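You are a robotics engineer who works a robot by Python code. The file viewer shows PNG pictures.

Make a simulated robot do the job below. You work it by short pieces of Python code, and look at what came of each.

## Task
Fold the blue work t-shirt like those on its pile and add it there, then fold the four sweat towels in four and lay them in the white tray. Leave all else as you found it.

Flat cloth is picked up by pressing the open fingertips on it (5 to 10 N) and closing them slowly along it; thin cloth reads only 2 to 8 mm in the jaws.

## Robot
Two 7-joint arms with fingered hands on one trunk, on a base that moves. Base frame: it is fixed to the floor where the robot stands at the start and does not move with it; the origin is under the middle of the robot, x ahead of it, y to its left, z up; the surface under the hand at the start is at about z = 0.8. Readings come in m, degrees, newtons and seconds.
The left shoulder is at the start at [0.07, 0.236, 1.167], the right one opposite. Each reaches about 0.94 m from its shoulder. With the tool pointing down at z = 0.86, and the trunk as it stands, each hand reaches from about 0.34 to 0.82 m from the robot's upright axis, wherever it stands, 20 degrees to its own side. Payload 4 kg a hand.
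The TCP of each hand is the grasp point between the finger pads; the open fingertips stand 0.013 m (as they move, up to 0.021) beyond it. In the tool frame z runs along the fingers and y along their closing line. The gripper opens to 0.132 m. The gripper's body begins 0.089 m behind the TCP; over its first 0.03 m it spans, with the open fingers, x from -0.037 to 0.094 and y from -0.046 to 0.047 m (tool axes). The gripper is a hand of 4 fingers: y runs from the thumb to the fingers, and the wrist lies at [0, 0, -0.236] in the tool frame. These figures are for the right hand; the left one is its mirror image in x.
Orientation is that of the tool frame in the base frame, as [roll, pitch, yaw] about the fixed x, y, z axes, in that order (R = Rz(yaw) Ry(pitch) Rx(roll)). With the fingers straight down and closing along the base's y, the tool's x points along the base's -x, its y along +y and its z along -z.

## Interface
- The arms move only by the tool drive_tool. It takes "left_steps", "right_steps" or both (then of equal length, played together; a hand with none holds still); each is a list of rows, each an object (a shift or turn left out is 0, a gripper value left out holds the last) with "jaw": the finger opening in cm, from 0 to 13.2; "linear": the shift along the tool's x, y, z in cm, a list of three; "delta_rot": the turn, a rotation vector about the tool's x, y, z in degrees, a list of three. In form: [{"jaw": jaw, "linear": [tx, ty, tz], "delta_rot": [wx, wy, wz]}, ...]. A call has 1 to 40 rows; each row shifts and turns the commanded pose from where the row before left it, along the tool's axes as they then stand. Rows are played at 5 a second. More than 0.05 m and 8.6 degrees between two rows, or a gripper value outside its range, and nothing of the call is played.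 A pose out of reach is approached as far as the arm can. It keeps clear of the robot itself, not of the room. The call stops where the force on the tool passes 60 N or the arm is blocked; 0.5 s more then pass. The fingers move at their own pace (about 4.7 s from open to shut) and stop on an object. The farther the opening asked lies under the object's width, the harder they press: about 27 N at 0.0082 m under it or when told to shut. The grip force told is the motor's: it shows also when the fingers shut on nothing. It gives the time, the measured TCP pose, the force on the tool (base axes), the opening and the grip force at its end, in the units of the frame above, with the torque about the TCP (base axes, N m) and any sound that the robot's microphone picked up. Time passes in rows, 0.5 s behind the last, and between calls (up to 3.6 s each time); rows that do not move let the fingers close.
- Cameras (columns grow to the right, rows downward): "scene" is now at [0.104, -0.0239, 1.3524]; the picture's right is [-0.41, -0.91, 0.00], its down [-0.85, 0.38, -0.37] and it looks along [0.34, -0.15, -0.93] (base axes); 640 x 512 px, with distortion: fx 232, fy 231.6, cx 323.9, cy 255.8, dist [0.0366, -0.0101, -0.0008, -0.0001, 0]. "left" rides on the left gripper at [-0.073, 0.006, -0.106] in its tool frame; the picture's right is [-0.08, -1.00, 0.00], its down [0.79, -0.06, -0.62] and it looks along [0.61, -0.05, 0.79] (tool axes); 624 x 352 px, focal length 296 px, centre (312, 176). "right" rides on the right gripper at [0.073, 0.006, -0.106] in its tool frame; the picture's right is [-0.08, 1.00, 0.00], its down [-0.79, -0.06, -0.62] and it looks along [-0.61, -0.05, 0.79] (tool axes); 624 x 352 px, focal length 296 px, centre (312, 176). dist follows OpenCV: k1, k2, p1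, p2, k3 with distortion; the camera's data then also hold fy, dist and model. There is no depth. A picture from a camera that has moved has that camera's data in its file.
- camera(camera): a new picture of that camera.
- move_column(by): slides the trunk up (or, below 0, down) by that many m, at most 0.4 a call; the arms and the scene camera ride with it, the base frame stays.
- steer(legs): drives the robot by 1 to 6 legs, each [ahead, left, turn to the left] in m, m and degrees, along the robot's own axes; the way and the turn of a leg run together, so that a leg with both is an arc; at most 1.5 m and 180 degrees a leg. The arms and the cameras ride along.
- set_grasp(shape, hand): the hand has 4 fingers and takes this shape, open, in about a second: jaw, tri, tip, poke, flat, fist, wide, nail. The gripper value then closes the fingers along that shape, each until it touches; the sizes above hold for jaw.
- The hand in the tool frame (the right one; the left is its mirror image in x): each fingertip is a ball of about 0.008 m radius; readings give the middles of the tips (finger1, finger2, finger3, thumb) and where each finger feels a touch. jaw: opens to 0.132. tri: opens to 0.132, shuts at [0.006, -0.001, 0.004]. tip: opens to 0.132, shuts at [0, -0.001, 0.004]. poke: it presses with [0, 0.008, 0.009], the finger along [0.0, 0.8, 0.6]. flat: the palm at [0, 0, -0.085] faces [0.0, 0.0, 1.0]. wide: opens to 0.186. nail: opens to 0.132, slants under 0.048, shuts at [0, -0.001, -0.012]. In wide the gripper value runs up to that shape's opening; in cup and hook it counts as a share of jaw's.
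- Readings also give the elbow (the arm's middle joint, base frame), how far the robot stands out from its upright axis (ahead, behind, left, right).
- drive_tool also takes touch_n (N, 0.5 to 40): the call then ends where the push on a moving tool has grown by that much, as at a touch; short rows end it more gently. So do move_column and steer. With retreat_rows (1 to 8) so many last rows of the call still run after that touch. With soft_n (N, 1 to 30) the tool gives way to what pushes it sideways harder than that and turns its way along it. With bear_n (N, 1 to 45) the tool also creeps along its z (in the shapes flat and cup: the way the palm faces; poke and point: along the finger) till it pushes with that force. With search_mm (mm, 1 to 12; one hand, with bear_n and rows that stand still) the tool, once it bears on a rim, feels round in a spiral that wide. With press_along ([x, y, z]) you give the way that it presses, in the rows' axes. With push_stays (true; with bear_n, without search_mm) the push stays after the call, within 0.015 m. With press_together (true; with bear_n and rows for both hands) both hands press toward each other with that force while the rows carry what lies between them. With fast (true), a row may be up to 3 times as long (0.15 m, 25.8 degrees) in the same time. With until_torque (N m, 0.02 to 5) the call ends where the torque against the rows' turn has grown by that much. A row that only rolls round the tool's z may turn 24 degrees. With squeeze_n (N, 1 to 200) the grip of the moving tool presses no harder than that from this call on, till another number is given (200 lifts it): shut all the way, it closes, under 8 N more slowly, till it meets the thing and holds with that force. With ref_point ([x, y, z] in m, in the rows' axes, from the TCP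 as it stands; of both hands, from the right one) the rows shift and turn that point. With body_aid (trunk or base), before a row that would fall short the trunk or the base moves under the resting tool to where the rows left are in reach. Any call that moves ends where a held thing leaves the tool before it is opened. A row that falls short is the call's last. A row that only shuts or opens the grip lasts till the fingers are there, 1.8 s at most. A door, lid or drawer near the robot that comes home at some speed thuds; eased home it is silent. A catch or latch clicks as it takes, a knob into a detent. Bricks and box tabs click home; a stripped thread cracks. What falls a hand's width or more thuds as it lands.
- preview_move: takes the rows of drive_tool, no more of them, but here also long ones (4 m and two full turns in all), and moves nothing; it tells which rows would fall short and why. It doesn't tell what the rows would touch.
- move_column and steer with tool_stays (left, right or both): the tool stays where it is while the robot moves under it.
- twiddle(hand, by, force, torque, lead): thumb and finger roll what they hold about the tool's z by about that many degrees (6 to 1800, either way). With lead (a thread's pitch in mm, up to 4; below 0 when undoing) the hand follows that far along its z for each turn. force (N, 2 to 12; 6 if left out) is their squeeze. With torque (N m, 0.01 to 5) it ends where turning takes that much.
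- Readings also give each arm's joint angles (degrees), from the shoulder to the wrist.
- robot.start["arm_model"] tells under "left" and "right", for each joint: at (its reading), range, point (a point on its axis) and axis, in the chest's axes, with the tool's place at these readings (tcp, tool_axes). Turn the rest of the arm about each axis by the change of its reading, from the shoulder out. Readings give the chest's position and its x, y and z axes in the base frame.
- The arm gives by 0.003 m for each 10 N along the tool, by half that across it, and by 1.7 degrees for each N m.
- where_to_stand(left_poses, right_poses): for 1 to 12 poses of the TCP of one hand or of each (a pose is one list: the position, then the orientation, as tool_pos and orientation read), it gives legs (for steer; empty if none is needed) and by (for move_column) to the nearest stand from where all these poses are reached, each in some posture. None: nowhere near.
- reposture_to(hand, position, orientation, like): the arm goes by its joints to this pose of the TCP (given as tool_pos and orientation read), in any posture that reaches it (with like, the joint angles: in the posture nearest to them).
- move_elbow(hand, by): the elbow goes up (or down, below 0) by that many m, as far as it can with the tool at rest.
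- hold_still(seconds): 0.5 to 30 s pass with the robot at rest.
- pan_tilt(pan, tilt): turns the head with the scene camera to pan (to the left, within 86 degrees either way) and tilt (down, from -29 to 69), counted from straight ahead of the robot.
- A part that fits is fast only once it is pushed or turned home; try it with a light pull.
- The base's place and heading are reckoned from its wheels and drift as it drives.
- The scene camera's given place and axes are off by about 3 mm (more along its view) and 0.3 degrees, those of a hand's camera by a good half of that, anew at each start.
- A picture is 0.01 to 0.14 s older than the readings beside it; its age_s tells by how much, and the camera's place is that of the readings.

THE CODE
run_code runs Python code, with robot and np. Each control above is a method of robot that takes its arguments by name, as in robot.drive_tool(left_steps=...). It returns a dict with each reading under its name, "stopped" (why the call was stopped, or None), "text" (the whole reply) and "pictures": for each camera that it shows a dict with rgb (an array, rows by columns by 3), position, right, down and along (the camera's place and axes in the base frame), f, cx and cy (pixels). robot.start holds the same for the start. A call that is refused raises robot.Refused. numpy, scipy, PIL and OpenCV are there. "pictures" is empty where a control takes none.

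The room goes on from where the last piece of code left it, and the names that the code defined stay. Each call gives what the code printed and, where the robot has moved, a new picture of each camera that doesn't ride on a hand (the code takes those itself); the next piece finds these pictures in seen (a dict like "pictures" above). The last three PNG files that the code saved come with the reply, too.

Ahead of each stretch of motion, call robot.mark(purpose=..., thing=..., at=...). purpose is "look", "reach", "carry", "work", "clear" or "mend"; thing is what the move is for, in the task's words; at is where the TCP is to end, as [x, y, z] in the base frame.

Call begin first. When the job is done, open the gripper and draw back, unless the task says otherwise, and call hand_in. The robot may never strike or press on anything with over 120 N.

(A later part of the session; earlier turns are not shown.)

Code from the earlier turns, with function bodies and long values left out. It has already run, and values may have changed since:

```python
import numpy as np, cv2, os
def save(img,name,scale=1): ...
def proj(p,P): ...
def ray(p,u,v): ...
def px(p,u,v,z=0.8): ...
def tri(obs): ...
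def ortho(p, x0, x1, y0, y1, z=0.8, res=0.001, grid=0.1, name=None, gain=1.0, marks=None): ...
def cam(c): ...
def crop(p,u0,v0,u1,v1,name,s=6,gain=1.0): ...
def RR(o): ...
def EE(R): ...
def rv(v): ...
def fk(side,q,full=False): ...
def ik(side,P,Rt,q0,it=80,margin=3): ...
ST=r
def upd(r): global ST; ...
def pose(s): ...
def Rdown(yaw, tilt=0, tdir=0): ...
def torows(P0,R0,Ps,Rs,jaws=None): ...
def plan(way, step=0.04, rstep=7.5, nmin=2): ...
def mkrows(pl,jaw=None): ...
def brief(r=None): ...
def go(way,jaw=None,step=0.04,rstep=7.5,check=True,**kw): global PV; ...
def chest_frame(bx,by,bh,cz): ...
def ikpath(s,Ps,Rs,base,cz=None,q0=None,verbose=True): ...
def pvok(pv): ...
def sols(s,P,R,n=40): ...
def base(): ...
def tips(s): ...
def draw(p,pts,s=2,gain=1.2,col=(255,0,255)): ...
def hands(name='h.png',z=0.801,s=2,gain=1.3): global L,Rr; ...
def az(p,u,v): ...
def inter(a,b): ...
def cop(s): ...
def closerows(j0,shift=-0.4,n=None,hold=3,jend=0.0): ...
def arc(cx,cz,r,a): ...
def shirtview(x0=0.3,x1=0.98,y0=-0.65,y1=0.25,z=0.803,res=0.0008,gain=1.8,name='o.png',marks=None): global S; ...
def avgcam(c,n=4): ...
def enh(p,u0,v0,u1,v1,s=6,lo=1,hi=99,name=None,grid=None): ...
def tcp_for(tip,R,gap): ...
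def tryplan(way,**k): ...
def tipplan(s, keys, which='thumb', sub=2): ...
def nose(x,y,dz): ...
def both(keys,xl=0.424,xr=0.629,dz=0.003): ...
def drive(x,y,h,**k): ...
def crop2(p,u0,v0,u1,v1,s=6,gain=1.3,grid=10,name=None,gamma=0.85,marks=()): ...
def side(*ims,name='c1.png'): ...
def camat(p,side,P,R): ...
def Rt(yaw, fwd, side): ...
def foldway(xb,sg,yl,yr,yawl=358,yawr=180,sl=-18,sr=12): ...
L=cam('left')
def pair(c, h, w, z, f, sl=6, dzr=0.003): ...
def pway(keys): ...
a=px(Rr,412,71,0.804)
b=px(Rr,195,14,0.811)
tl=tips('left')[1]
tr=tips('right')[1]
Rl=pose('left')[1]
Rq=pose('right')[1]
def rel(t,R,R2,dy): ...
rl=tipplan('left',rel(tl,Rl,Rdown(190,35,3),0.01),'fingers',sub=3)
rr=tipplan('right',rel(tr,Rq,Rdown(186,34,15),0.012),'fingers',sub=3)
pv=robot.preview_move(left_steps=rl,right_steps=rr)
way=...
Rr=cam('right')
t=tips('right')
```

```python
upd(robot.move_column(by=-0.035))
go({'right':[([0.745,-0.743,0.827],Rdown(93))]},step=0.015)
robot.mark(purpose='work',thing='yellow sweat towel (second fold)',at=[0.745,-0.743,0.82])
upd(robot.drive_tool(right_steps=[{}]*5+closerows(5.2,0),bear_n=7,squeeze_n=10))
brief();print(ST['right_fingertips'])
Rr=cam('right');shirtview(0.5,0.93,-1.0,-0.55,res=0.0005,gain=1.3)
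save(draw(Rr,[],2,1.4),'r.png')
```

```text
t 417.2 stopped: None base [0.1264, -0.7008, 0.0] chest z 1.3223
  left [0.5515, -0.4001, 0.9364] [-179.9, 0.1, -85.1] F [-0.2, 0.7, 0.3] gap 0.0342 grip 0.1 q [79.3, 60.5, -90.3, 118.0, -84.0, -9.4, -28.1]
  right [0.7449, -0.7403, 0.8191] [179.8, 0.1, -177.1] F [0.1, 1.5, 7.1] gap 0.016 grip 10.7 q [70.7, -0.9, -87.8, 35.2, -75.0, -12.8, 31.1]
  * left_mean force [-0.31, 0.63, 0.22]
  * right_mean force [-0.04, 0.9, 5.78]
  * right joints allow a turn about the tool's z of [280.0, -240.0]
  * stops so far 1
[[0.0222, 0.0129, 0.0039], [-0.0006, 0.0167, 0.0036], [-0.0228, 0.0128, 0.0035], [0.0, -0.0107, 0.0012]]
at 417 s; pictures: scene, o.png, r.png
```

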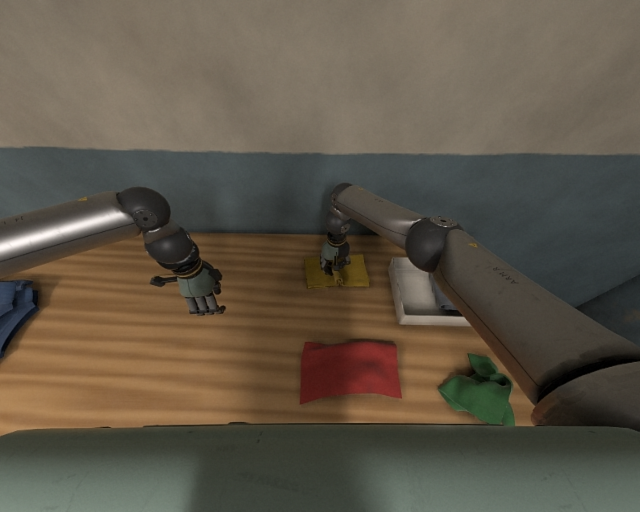

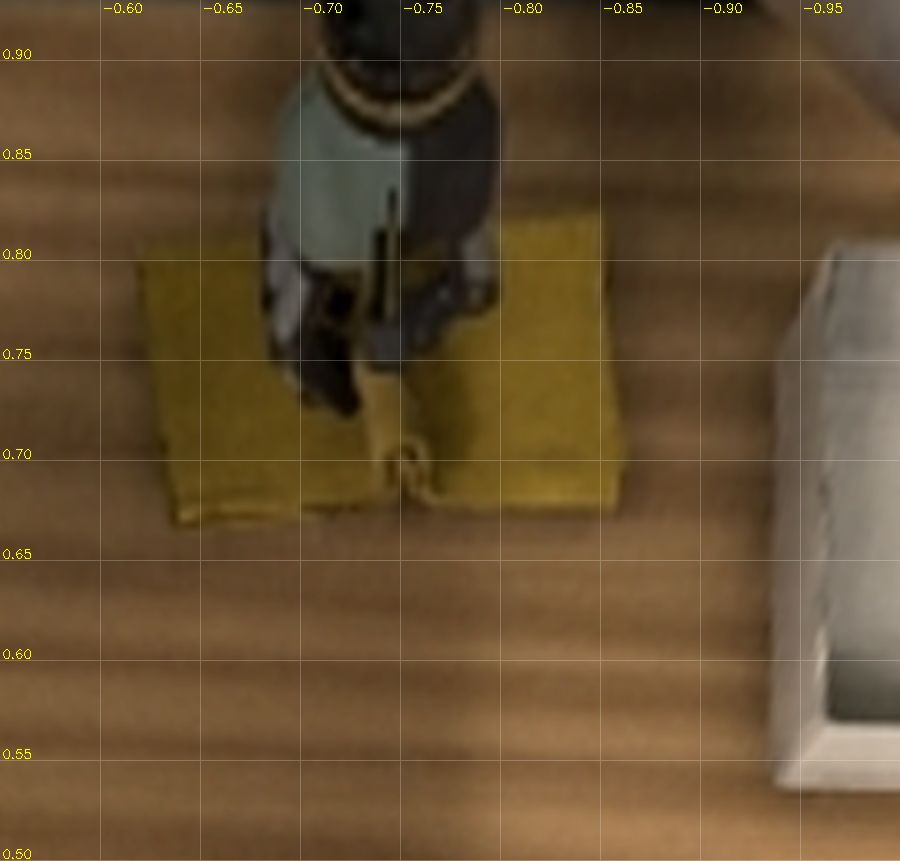

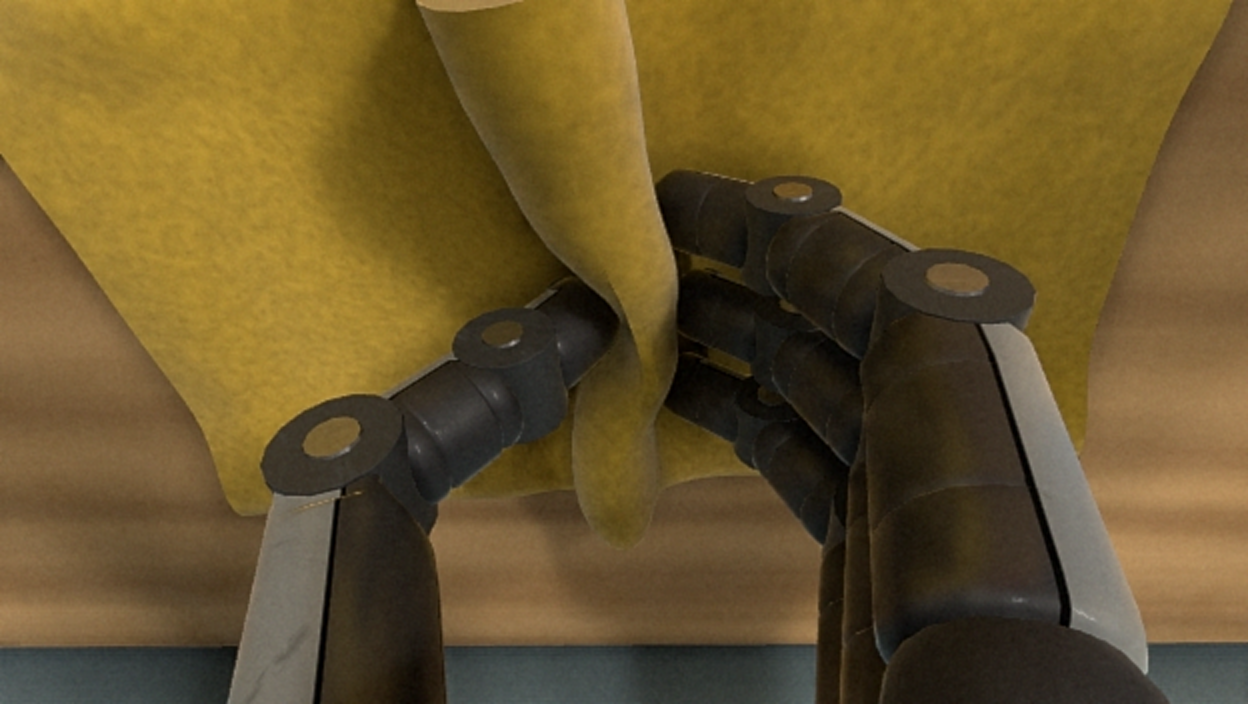

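```python
robot.mark(purpose='carry',thing='yellow sweat towel to the white tray',at=[0.648,-1.075,0.85])
go({'right':[([0.743,-0.742,0.875],None),([0.715,-0.765,0.945],Rdown(92)),([0.65,-0.85,0.962],Rdown(90))]},step=0.022)
brief();print(ST['right_fingertips'])
S=cam('scene');Rr=cam('right')
crop2(S,330,220,490,335,s=6,gain=1.3,name='c.png',gamma=1.1,grid=20);save(draw(Rr,[],2,1.3),'r.png')
```

```text
t 420.3 stopped: None base [0.1264, -0.7008, 0.0] chest z 1.3217
  left [0.5519, -0.4005, 0.9363] [-179.9, 0.2, -85.1] F [-0.1, 0.8, 0.2] gap 0.0342 grip 0.0 q [79.4, 60.5, -90.3, 118.1, -84.0, -9.3, -28.0]
  right [0.6493, -0.852, 0.9596] [-179.6, -0.4, 179.9] F [0.2, 0.0, -0.2] gap 0.008 grip 10.5 q [100.5, 29.1, -114.1, 98.6, -70.4, 6.4, 68.7]
  * right joints allow a turn about the tool's z of [100.0, -250.0]
  * stops so far 1
[[0.023, 0.0093, 0.0052], [0.0001, 0.0166, 0.0064], [-0.0236, 0.0096, 0.0034], [-0.0003, -0.0102, 0.0031]]
at 420 s; pictures: scene, c.png, r.png
```

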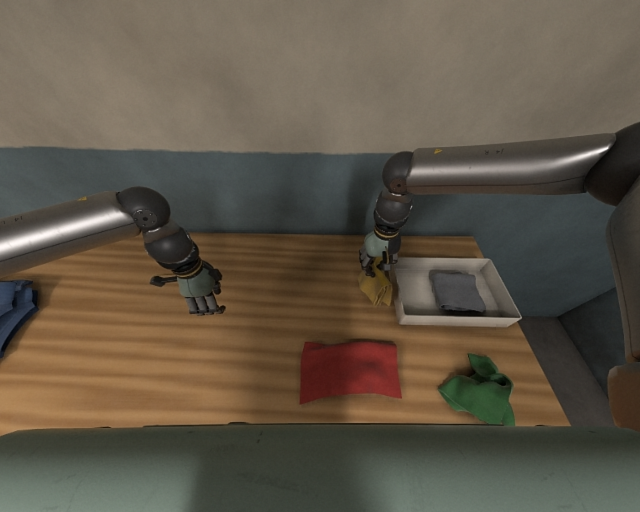

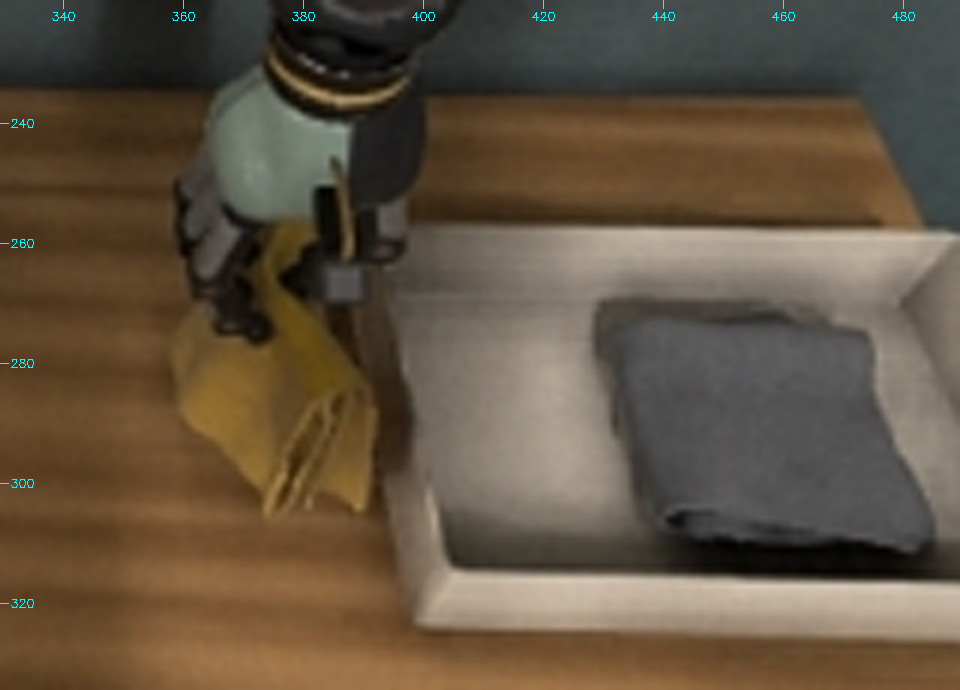

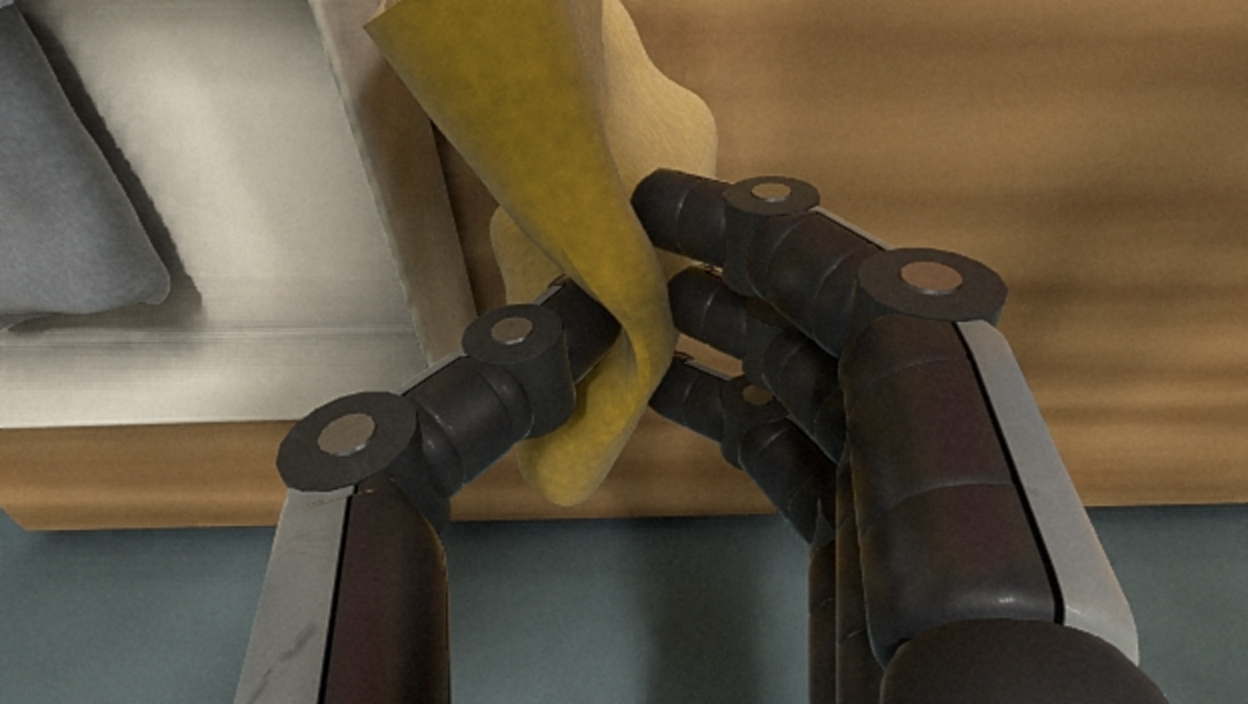

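```python
K=[(-0.90,0.942,5),(-0.955,0.922,15),(-1.01,0.895,27),(-1.05,0.868,36),(-1.07,0.850,42)]
go({'right':[([0.648,y,z],Rt(90,0,t)) for y,z,t in K]},step=0.02,rstep=5)
brief()
S=cam('scene');Rr=cam('right')
crop2(S,360,220,520,335,s=6,gain=1.3,name='c.png',gamma=1.1,grid=20);save(draw(Rr,[],2,1.3),'r.png')
```

```text
t 424.6 stopped: None base [0.1264, -0.7008, 0.0] chest z 1.3221
  left [0.5516, -0.4011, 0.9368] [-179.9, 0.2, -85.1] F [-0.2, 0.7, 0.2] gap 0.0342 grip 0.1 q [79.4, 60.5, -90.4, 118.1, -84.0, -9.4, -28.0]
  right [0.649, -1.0703, 0.8497] [137.9, 0.5, 180.0] F [0.1, 1.0, 0.4] gap 0.008 grip 10.2 q [78.3, 57.3, -118.2, 64.7, -38.8, 49.9, 19.3]
  * right joints allow a turn about the tool's z of [180.0, -210.0]
  * stops so far 1
at 425 s; pictures: scene, c.png, r.png
```

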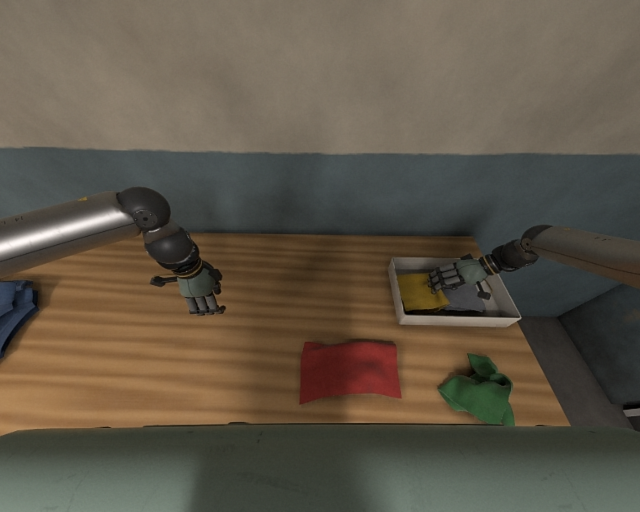

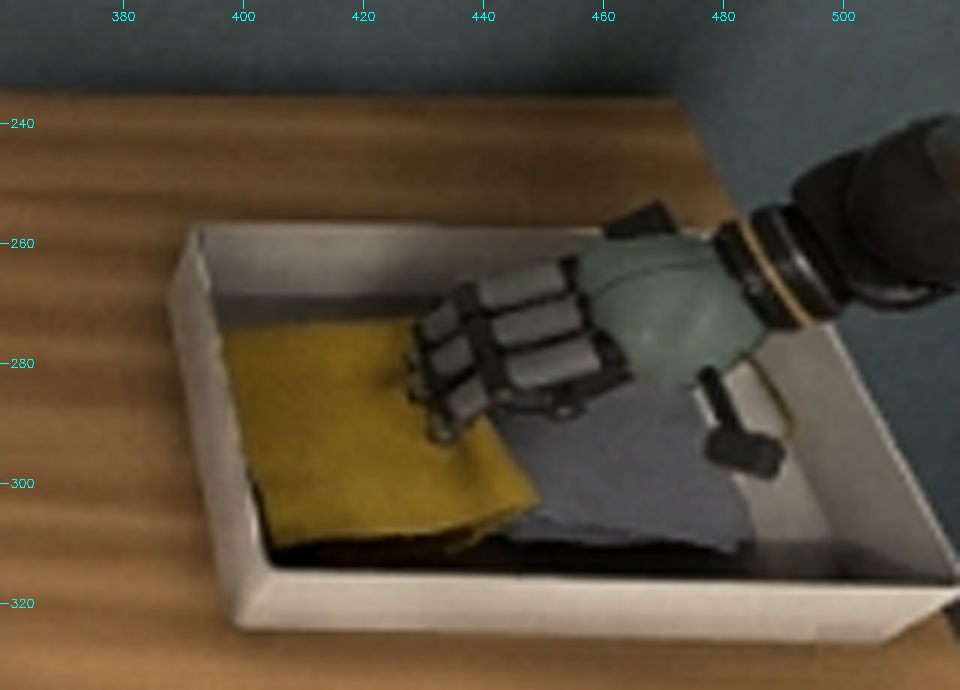

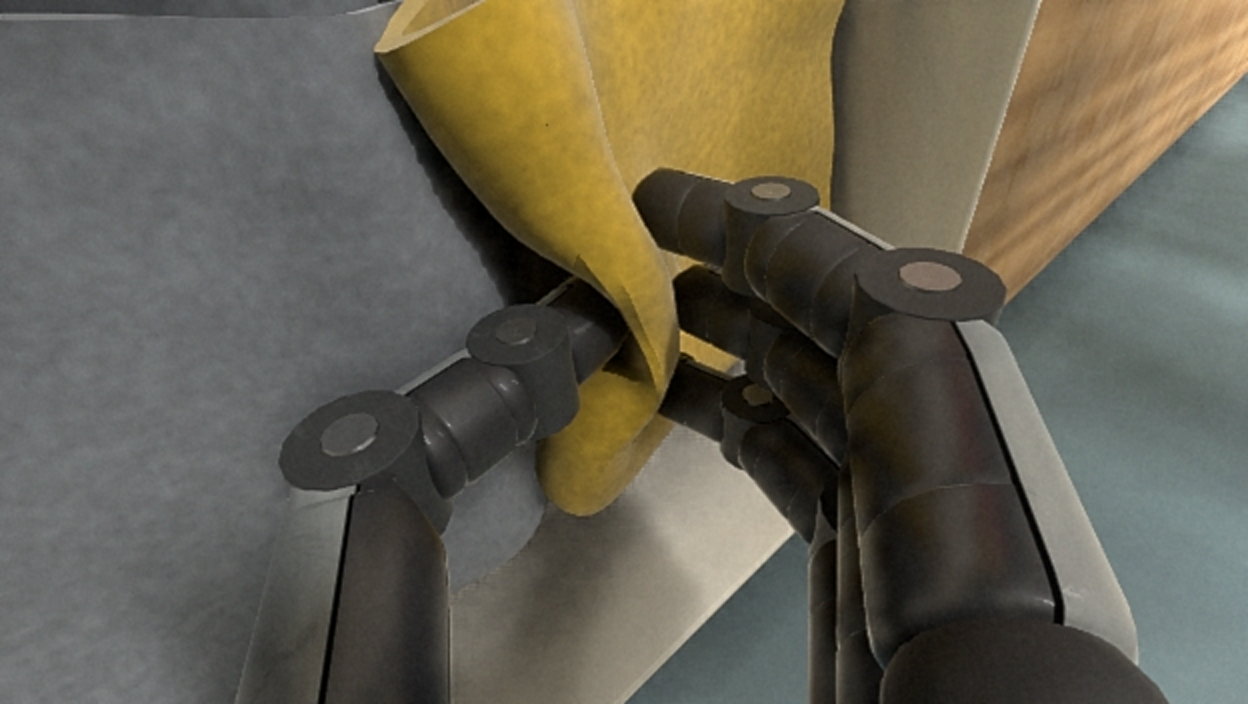

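```python
t=tips('right')[3];Rq=pose('right')[1];print(t)
rr=tipplan('right',[(t+[0,-0.002,0.001],2.0,Rq),(t+[0,-0.012,0.003],3.4,Rq),(t+[0,-0.04,0.012],4.0,Rq),(t+[-0.01,-0.045,0.07],5.5,Rt(90,0,26))],'thumb',sub=3)
robot.mark(purpose='clear',thing='yellow sweat towel',at=[0.64,-1.09,0.93])
pv=robot.preview_move(right_steps=rr);print(pv['text'].split('\n')[0]);assert pvok(pv)
upd(robot.drive_tool(right_steps=rr))
brief()
S=cam('scene');Rr=cam('right')
crop2(S,360,220,520,335,s=6,gain=1.3,name='c.png',gamma=1.1,grid=20);save(draw(Rr,[],2,1.3),'r.png')
ortho(S,0.25,0.7,-1.0,-0.55,z=0.806,res=0.0005,grid=0.05,name='o.png',gain=1.7);
```

```text
[ 0.64896385 -1.07541434  0.84238274]
every row is in reach
t 428.2 stopped: None base [0.1264, -0.7008, 0.0] chest z 1.322
  left [0.5518, -0.4011, 0.9368] [-179.9, 0.2, -85.1] F [-0.1, 0.8, 0.3] gap 0.0342 grip 0.1 q [79.4, 60.5, -90.4, 118.1, -84.0, -9.3, -28.0]
  right [0.6393, -1.087, 0.9325] [154.1, -0.2, 179.9] F [0.4, 0.4, 0.5] gap 0.0538 grip 0.0 q [98.9, 64.3, -122.5, 84.3, -55.9, 30.3, 23.7]
  * right joints allow a turn about the tool's z of [150.0, -200.0]
  * stops so far 1
at 428 s; pictures: scene, c.png, r.png, o.png
```

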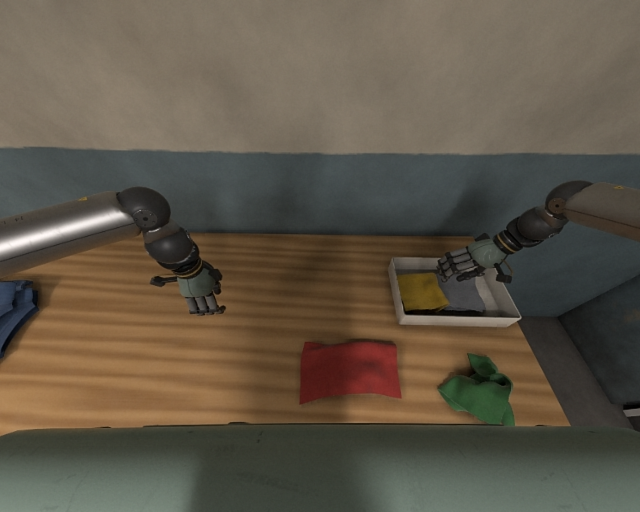

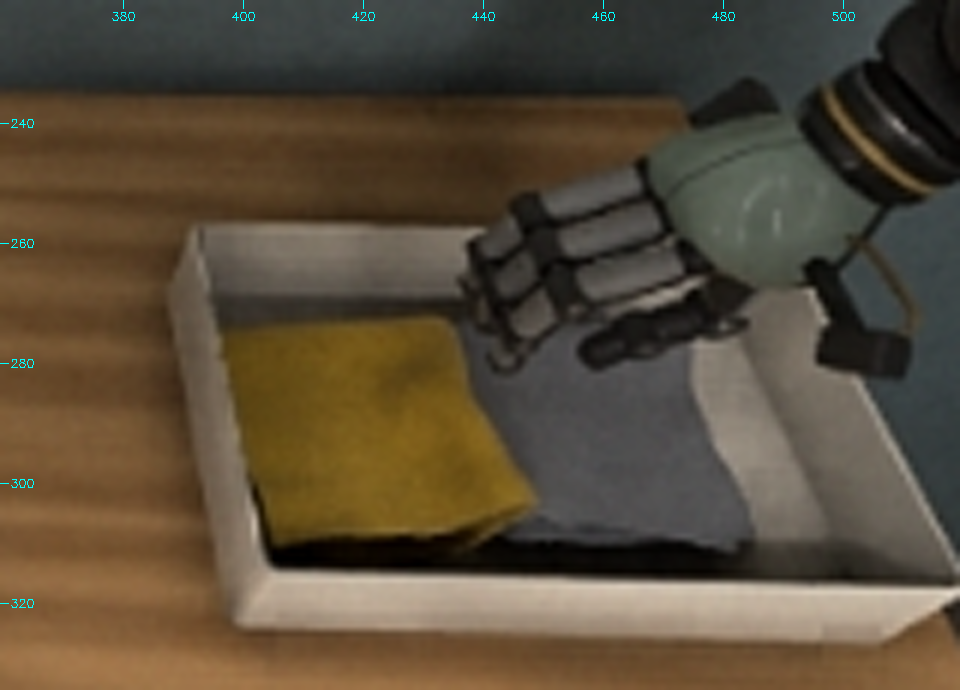

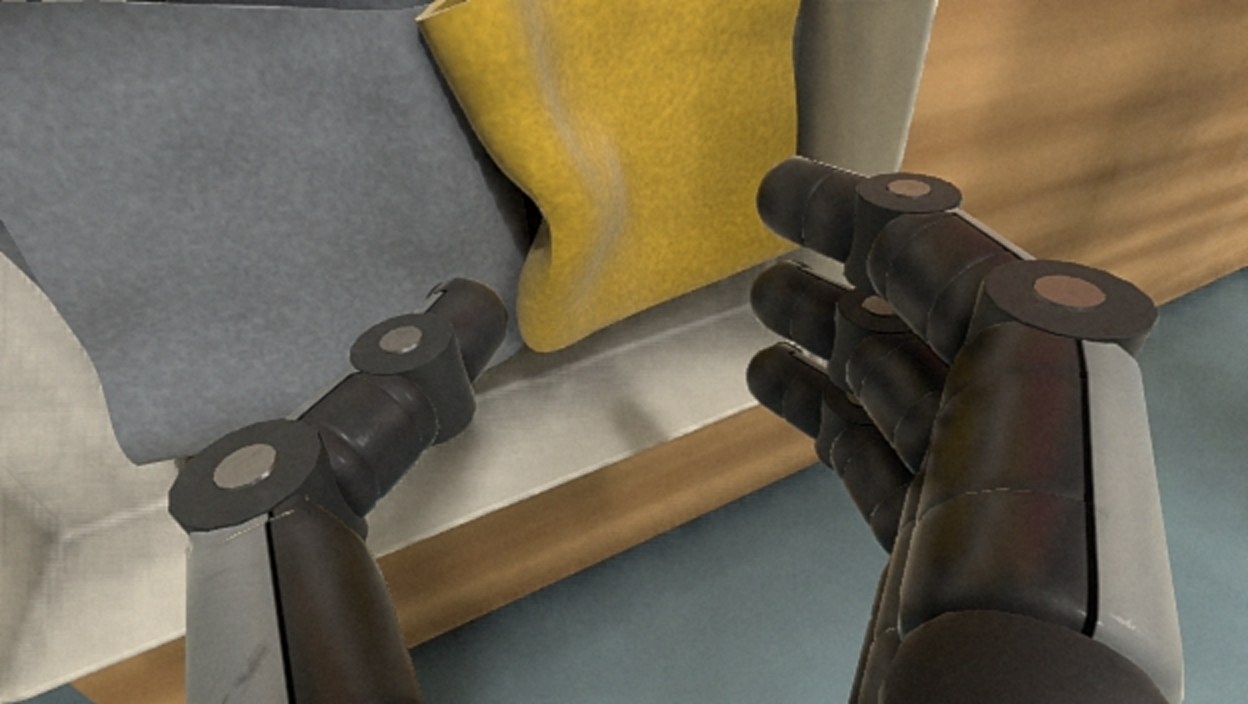

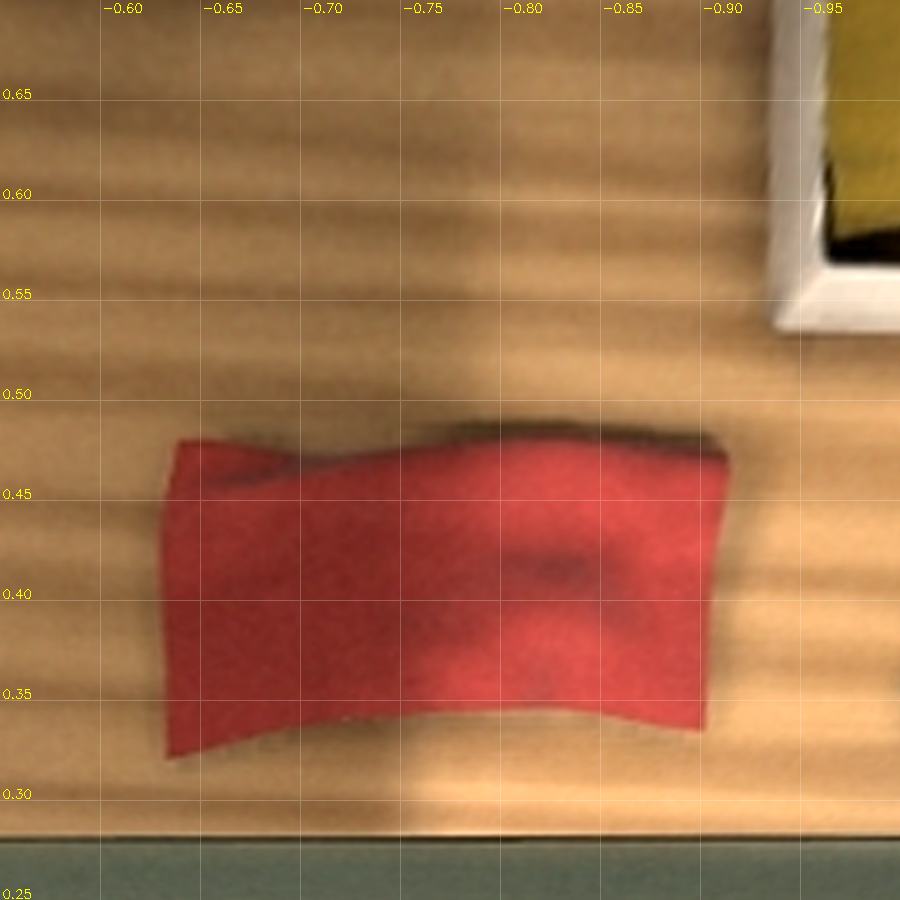

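```python
robot.mark(purpose='mend',thing='red sweat towel (unroll tucked edge)',at=[0.63,-0.76,0.82])
way={'right':[([0.58,-0.97,0.945],Rt(87,0,14)),([0.49,-0.80,0.895],Rdown(83)),([0.468,-0.770,0.85],Rdown(82)),([0.468,-0.770,0.828],Rdown(82))]}
go(way,jaw=11.0,step=0.035)
print(tips('right'),ST['right_force'])
Rr=cam('right');t=tips('right');save(draw(Rr,[],2,1.4),'r.png')
ortho(Rr,0.38,0.56,-0.92,-0.62,z=0.815,res=0.0004,grid=0.02,name='o2.png',gain=1.3,marks=t);
```

```text
[[ 0.45328339 -0.70499992  0.82307787]
 [ 0.47518615 -0.70640908  0.82210143]
 [ 0.49846794 -0.71112971  0.8225187 ]
 [ 0.45878824 -0.83466702  0.82469897]] [-0.1, -0.2, 0.2]
at 432 s; pictures: scene, r.png, o2.png
```

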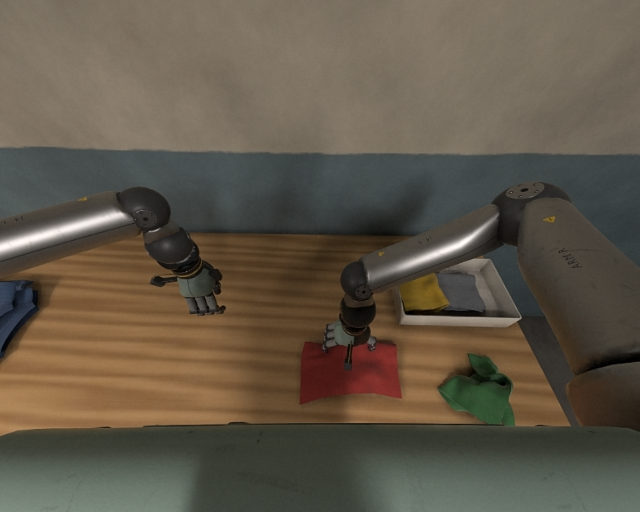

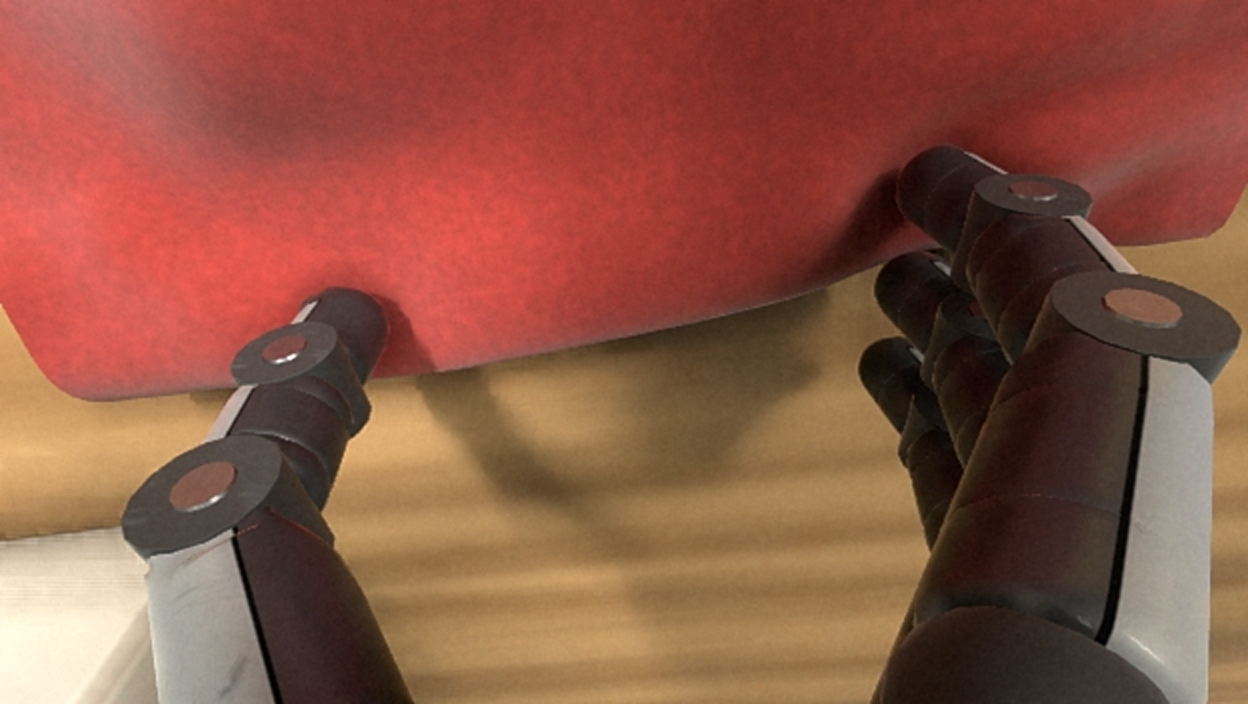

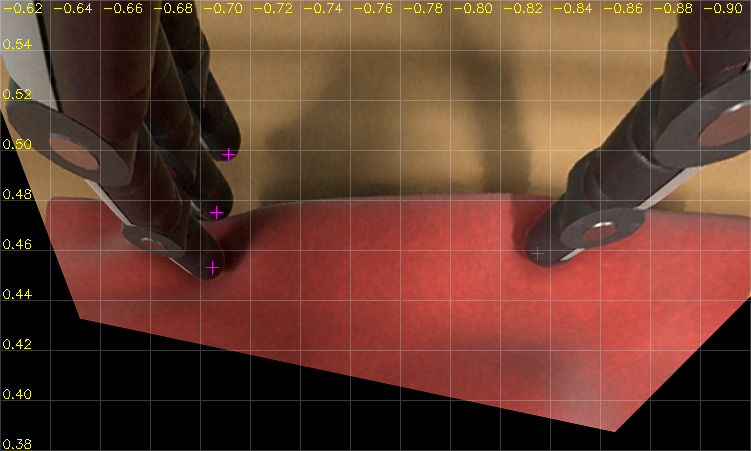

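```python
P0,R0=pose('right')
d=R0.T@np.array([0.16,0.012,0])*100
w=np.array([0.5,1,1,1,1,1,1,1,1,0.5]);w/=w.sum()
rows=[{'delta_rot':[-0.25,0,0]}]*4+[{}]*2+[{'linear':[float(d[0]*k),float(d[1]*k),0]} for k in w]
upd(robot.drive_tool(right_steps=rows,bear_n=4))
brief()
Rr=cam('right');save(draw(Rr,[],2,1.4),'r.png')
shirtview(0.35,0.75,-1.0,-0.55,z=0.806,res=0.0005,gain=1.7);
```

```text
t 435.3 stopped: None base [0.1264, -0.7008, 0.0] chest z 1.3223
  left [0.5516, -0.4006, 0.9368] [-179.9, 0.1, -85.1] F [-0.1, 0.5, 0.3] gap 0.0342 grip 0.0 q [79.4, 60.5, -90.4, 118.1, -84.0, -9.4, -28.0]
  right [0.6271, -0.7592, 0.8203] [179.1, 0.0, 171.9] F [-1.5, 0.3, 3.0] gap 0.1106 grip 0.0 q [84.1, 14.4, -117.0, 85.8, -60.2, -3.7, 79.9]
  * right joints allow a turn about the tool's z of [100.0, -270.0]
  * stops so far 1
at 435 s; pictures: scene, r.png, o.png
```

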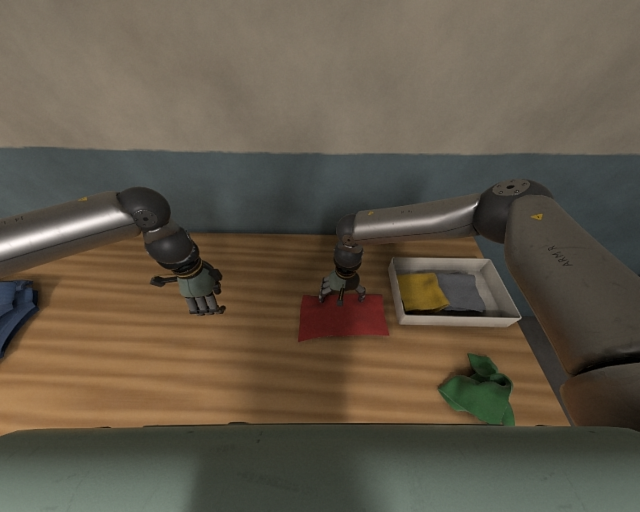

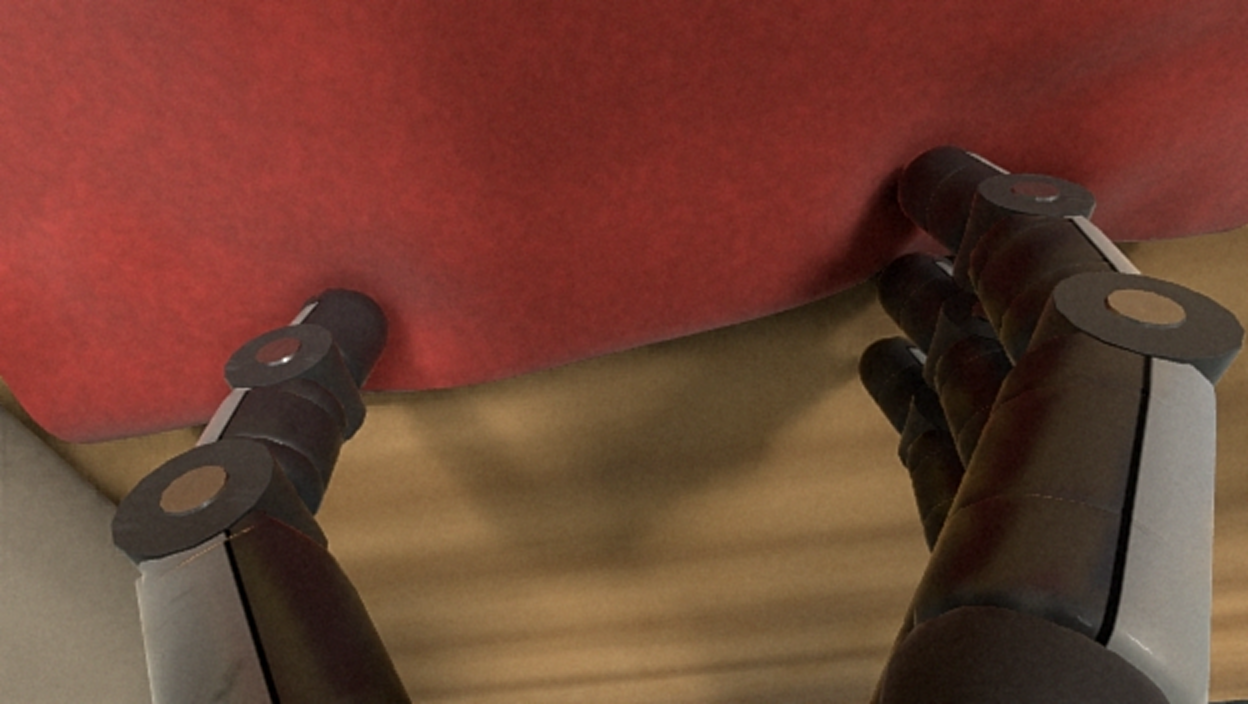

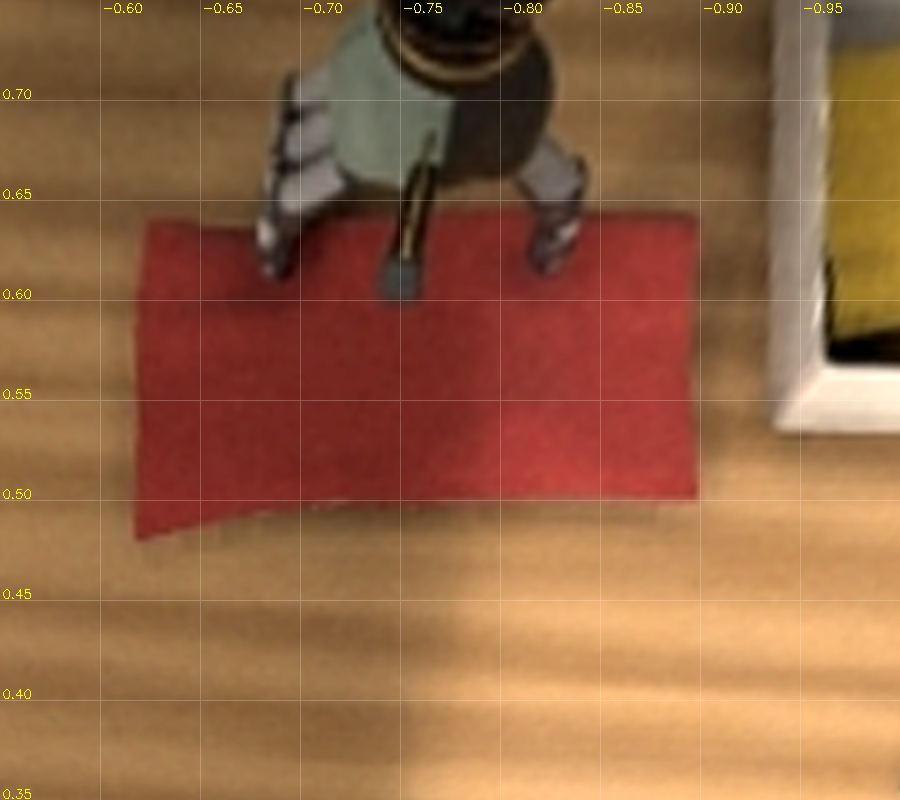

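```python
L=avgcam('left',3);save(draw(L,[],2,1.3),'l.png')
K=[(-1.20,1.02,0),(-1.32,0.985,-5),(-1.325,0.945,-10),(-1.265,0.925,-18),(-1.205,0.90,-28),(-1.165,0.88,-35),(-1.145,0.868,-38),(-1.11,0.89,-36)]
for yaw in (90,270):
    print(yaw)
    q0=np.array(ST['right_joint angles'],float)
    if yaw==270:q0[6]-=180
    ikpath('right',[[0.568,-0.757,0.82],[0.58,-0.8,1.0]]+[[0.648,y,z] for y,z,t in K],[Rdown(yaw)]*2+[Rt(yaw,0,t) for y,z,t in K],base(),q0=q0)
```

```text
90
right [ 0.568 -0.757  0.82 ] [  84.   15. -118.   98.  -61.  -10.   82.] 0.0001
right [ 0.58 -0.8   1.  ] [ 103.   27. -108.  114.  -74.    6.   86.] 0.0002
right [ 0.648 -1.2    1.02 ] [ 113.   64. -122.   84.  -80.   11.   19.] 0.0001
right [ 0.648 -1.32   0.985] [ 108.   63. -128.   65.  -74.   11.    2.] 0.0
right [ 0.648 -1.325  0.945] [ 104.   62. -129.   67.  -69.    6.    6.] 0.0001
right [ 0.648 -1.265  0.925] [ 102.   59. -128.   81.  -70.   -6.   22.] 0.0
right [ 0.648 -1.205  0.9  ] [  97.   48. -129.   87.  -74.  -15.   40.] 0.0
right [ 0.648 -1.165  0.88 ] [  92.   38. -129.   85.  -79.  -19.   51.] 0.0
right [ 0.648 -1.145  0.868] [  89.   33. -129.   83.  -81.  -19.   56.] 0.0
right [ 0.648 -1.11   0.89 ] [  94.   30. -132.   88.  -81.  -14.   61.] 0.0
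270
right [ 0.568 -0.757  0.82 ] [  84.   15. -118.   98.  -61.  -10.  -98.] 0.0001
right [ 0.58 -0.8   1.  ] [ 103.   27. -108.  114.  -74.    6.  -94.] 0.0002
right [ 0.648 -1.2    1.02 ] [ 113.   64. -122.   84.  -80.   11. -161.] 0.0001
right [ 0.648 -1.32   0.985] [ 117.   60. -144.   71.  -66.   16. -169.] 0.0132
right [ 0.648 -1.325  0.945] [ 111.   59. -144.   70.  -62.   12. -169.] 0.0
right [ 0.648 -1.265  0.925] [ 109.   55. -142.   82.  -63.   -1. -154.] 0.0
right [ 0.648 -1.205  0.9  ] [ 103.   44. -141.   88.  -68.  -10. -136.] 0.0
right [ 0.648 -1.165  0.88 ] [  97.   34. -140.   87.  -72.  -13. -125.] 0.0
right [ 0.648 -1.145  0.868] [  94.   29. -140.   85.  -75.  -13. -121.] 0.0
right [ 0.648 -1.11   0.89 ] [  97.   28. -137.   89.  -78.  -11. -118.] 0.0
at 435 s; pictures: l.png
```

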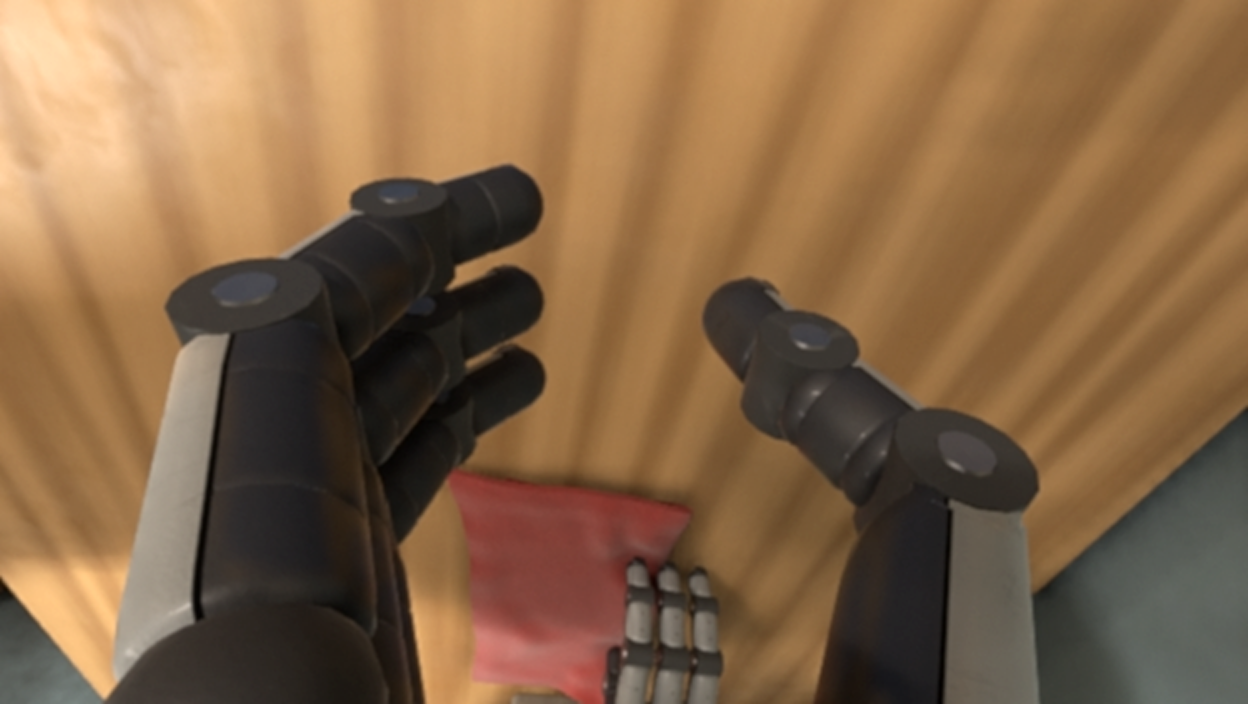

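```python
robot.mark(purpose='reach',thing='red sweat towel (middle)',at=[0.57,-0.763,0.826])
way={'right':[([0.622,-0.760,0.85],Rdown(84)),([0.595,-0.762,0.868],Rdown(87)),([0.571,-0.763,0.858],Rdown(90))]}
pl=plan(way,step=0.010);n=len(pl['right'][0]);print(n)
j=[11.0,11.0]+list(np.linspace(10.4,5.0,n-2))
upd(robot.drive_tool(**mkrows(pl,{'right':j})))
brief()
Rr=cam('right');t=tips('right');t[:,2]=0.807
ortho(Rr,0.46,0.7,-0.95,-0.57,z=0.807,res=0.0005,grid=0.05,name='o2.png',gain=1.3,marks=t);
```

```text
11
t 438.0 stopped: None base [0.1264, -0.7008, 0.0] chest z 1.3231
  left [0.5517, -0.4005, 0.9369] [-179.9, 0.1, -85.1] F [-0.1, 0.7, 0.3] gap 0.0342 grip 0.1 q [79.3, 60.5, -90.4, 118.0, -83.9, -9.4, -28.1]
  right [0.5709, -0.7633, 0.8563] [180.0, -0.1, -179.8] F [0.1, -0.2, 0.0] gap 0.0528 grip 0.2 q [87.8, 17.9, -116.0, 101.4, -64.1, -7.1, 82.3]
  * right joints allow a turn about the tool's z of [90.0, -270.0]
  * stops so far 1
at 438 s; pictures: scene, o2.png
```

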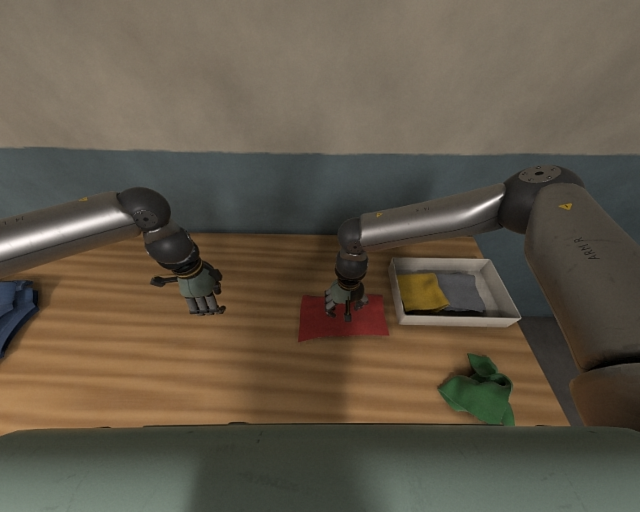

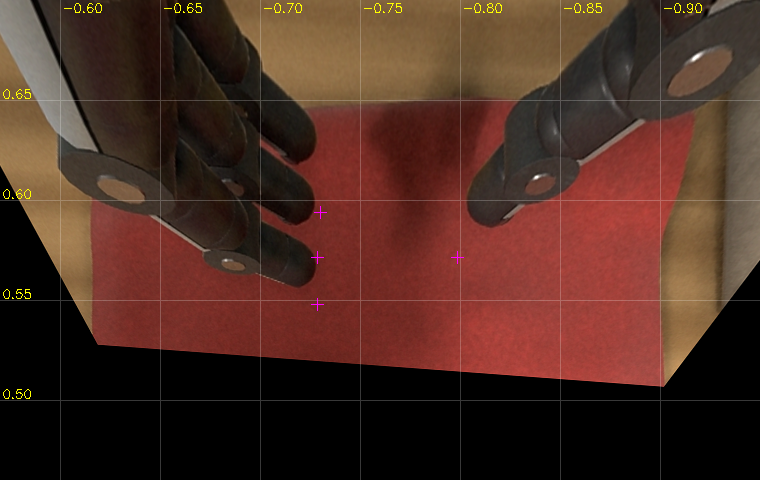

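```python
go({'right':[([0.572,-0.759,0.826],None)]},step=0.015)
robot.mark(purpose='work',thing='red sweat towel (second fold)',at=[0.572,-0.759,0.82])
upd(robot.drive_tool(right_steps=[{}]*5+closerows(5.2,0),bear_n=7,squeeze_n=10))
brief();print(ST['right_fingertips'])
Rr=cam('right');shirtview(0.35,0.75,-1.0,-0.55,z=0.806,res=0.0005,gain=1.7)
save(draw(Rr,[],2,1.4),'r.png')
```

```text
t 444.8 stopped: None base [0.1264, -0.7008, 0.0] chest z 1.323
  left [0.5515, -0.4004, 0.9368] [-179.9, 0.1, -85.1] F [0.0, 0.7, 0.3] gap 0.0342 grip 0.1 q [79.3, 60.5, -90.4, 118.0, -83.9, -9.4, -28.1]
  right [0.5728, -0.7576, 0.8192] [179.6, 0.0, -179.8] F [-0.7, 2.4, 7.5] gap 0.0132 grip 9.6 q [83.5, 16.2, -117.3, 96.4, -61.2, -9.3, 79.1]
  * left_mean force [-0.07, 0.71, 0.31]
  * right_mean force [-0.3, 1.16, 5.87]
  * right joints allow a turn about the tool's z of [100.0, -260.0]
  * stops so far 1
[[0.0234, 0.012, 0.0045], [0.0001, 0.015, 0.0051], [-0.023, 0.0121, 0.0044], [-0.0001, -0.0097, 0.001]]
at 445 s; pictures: scene, o.png, r.png
```

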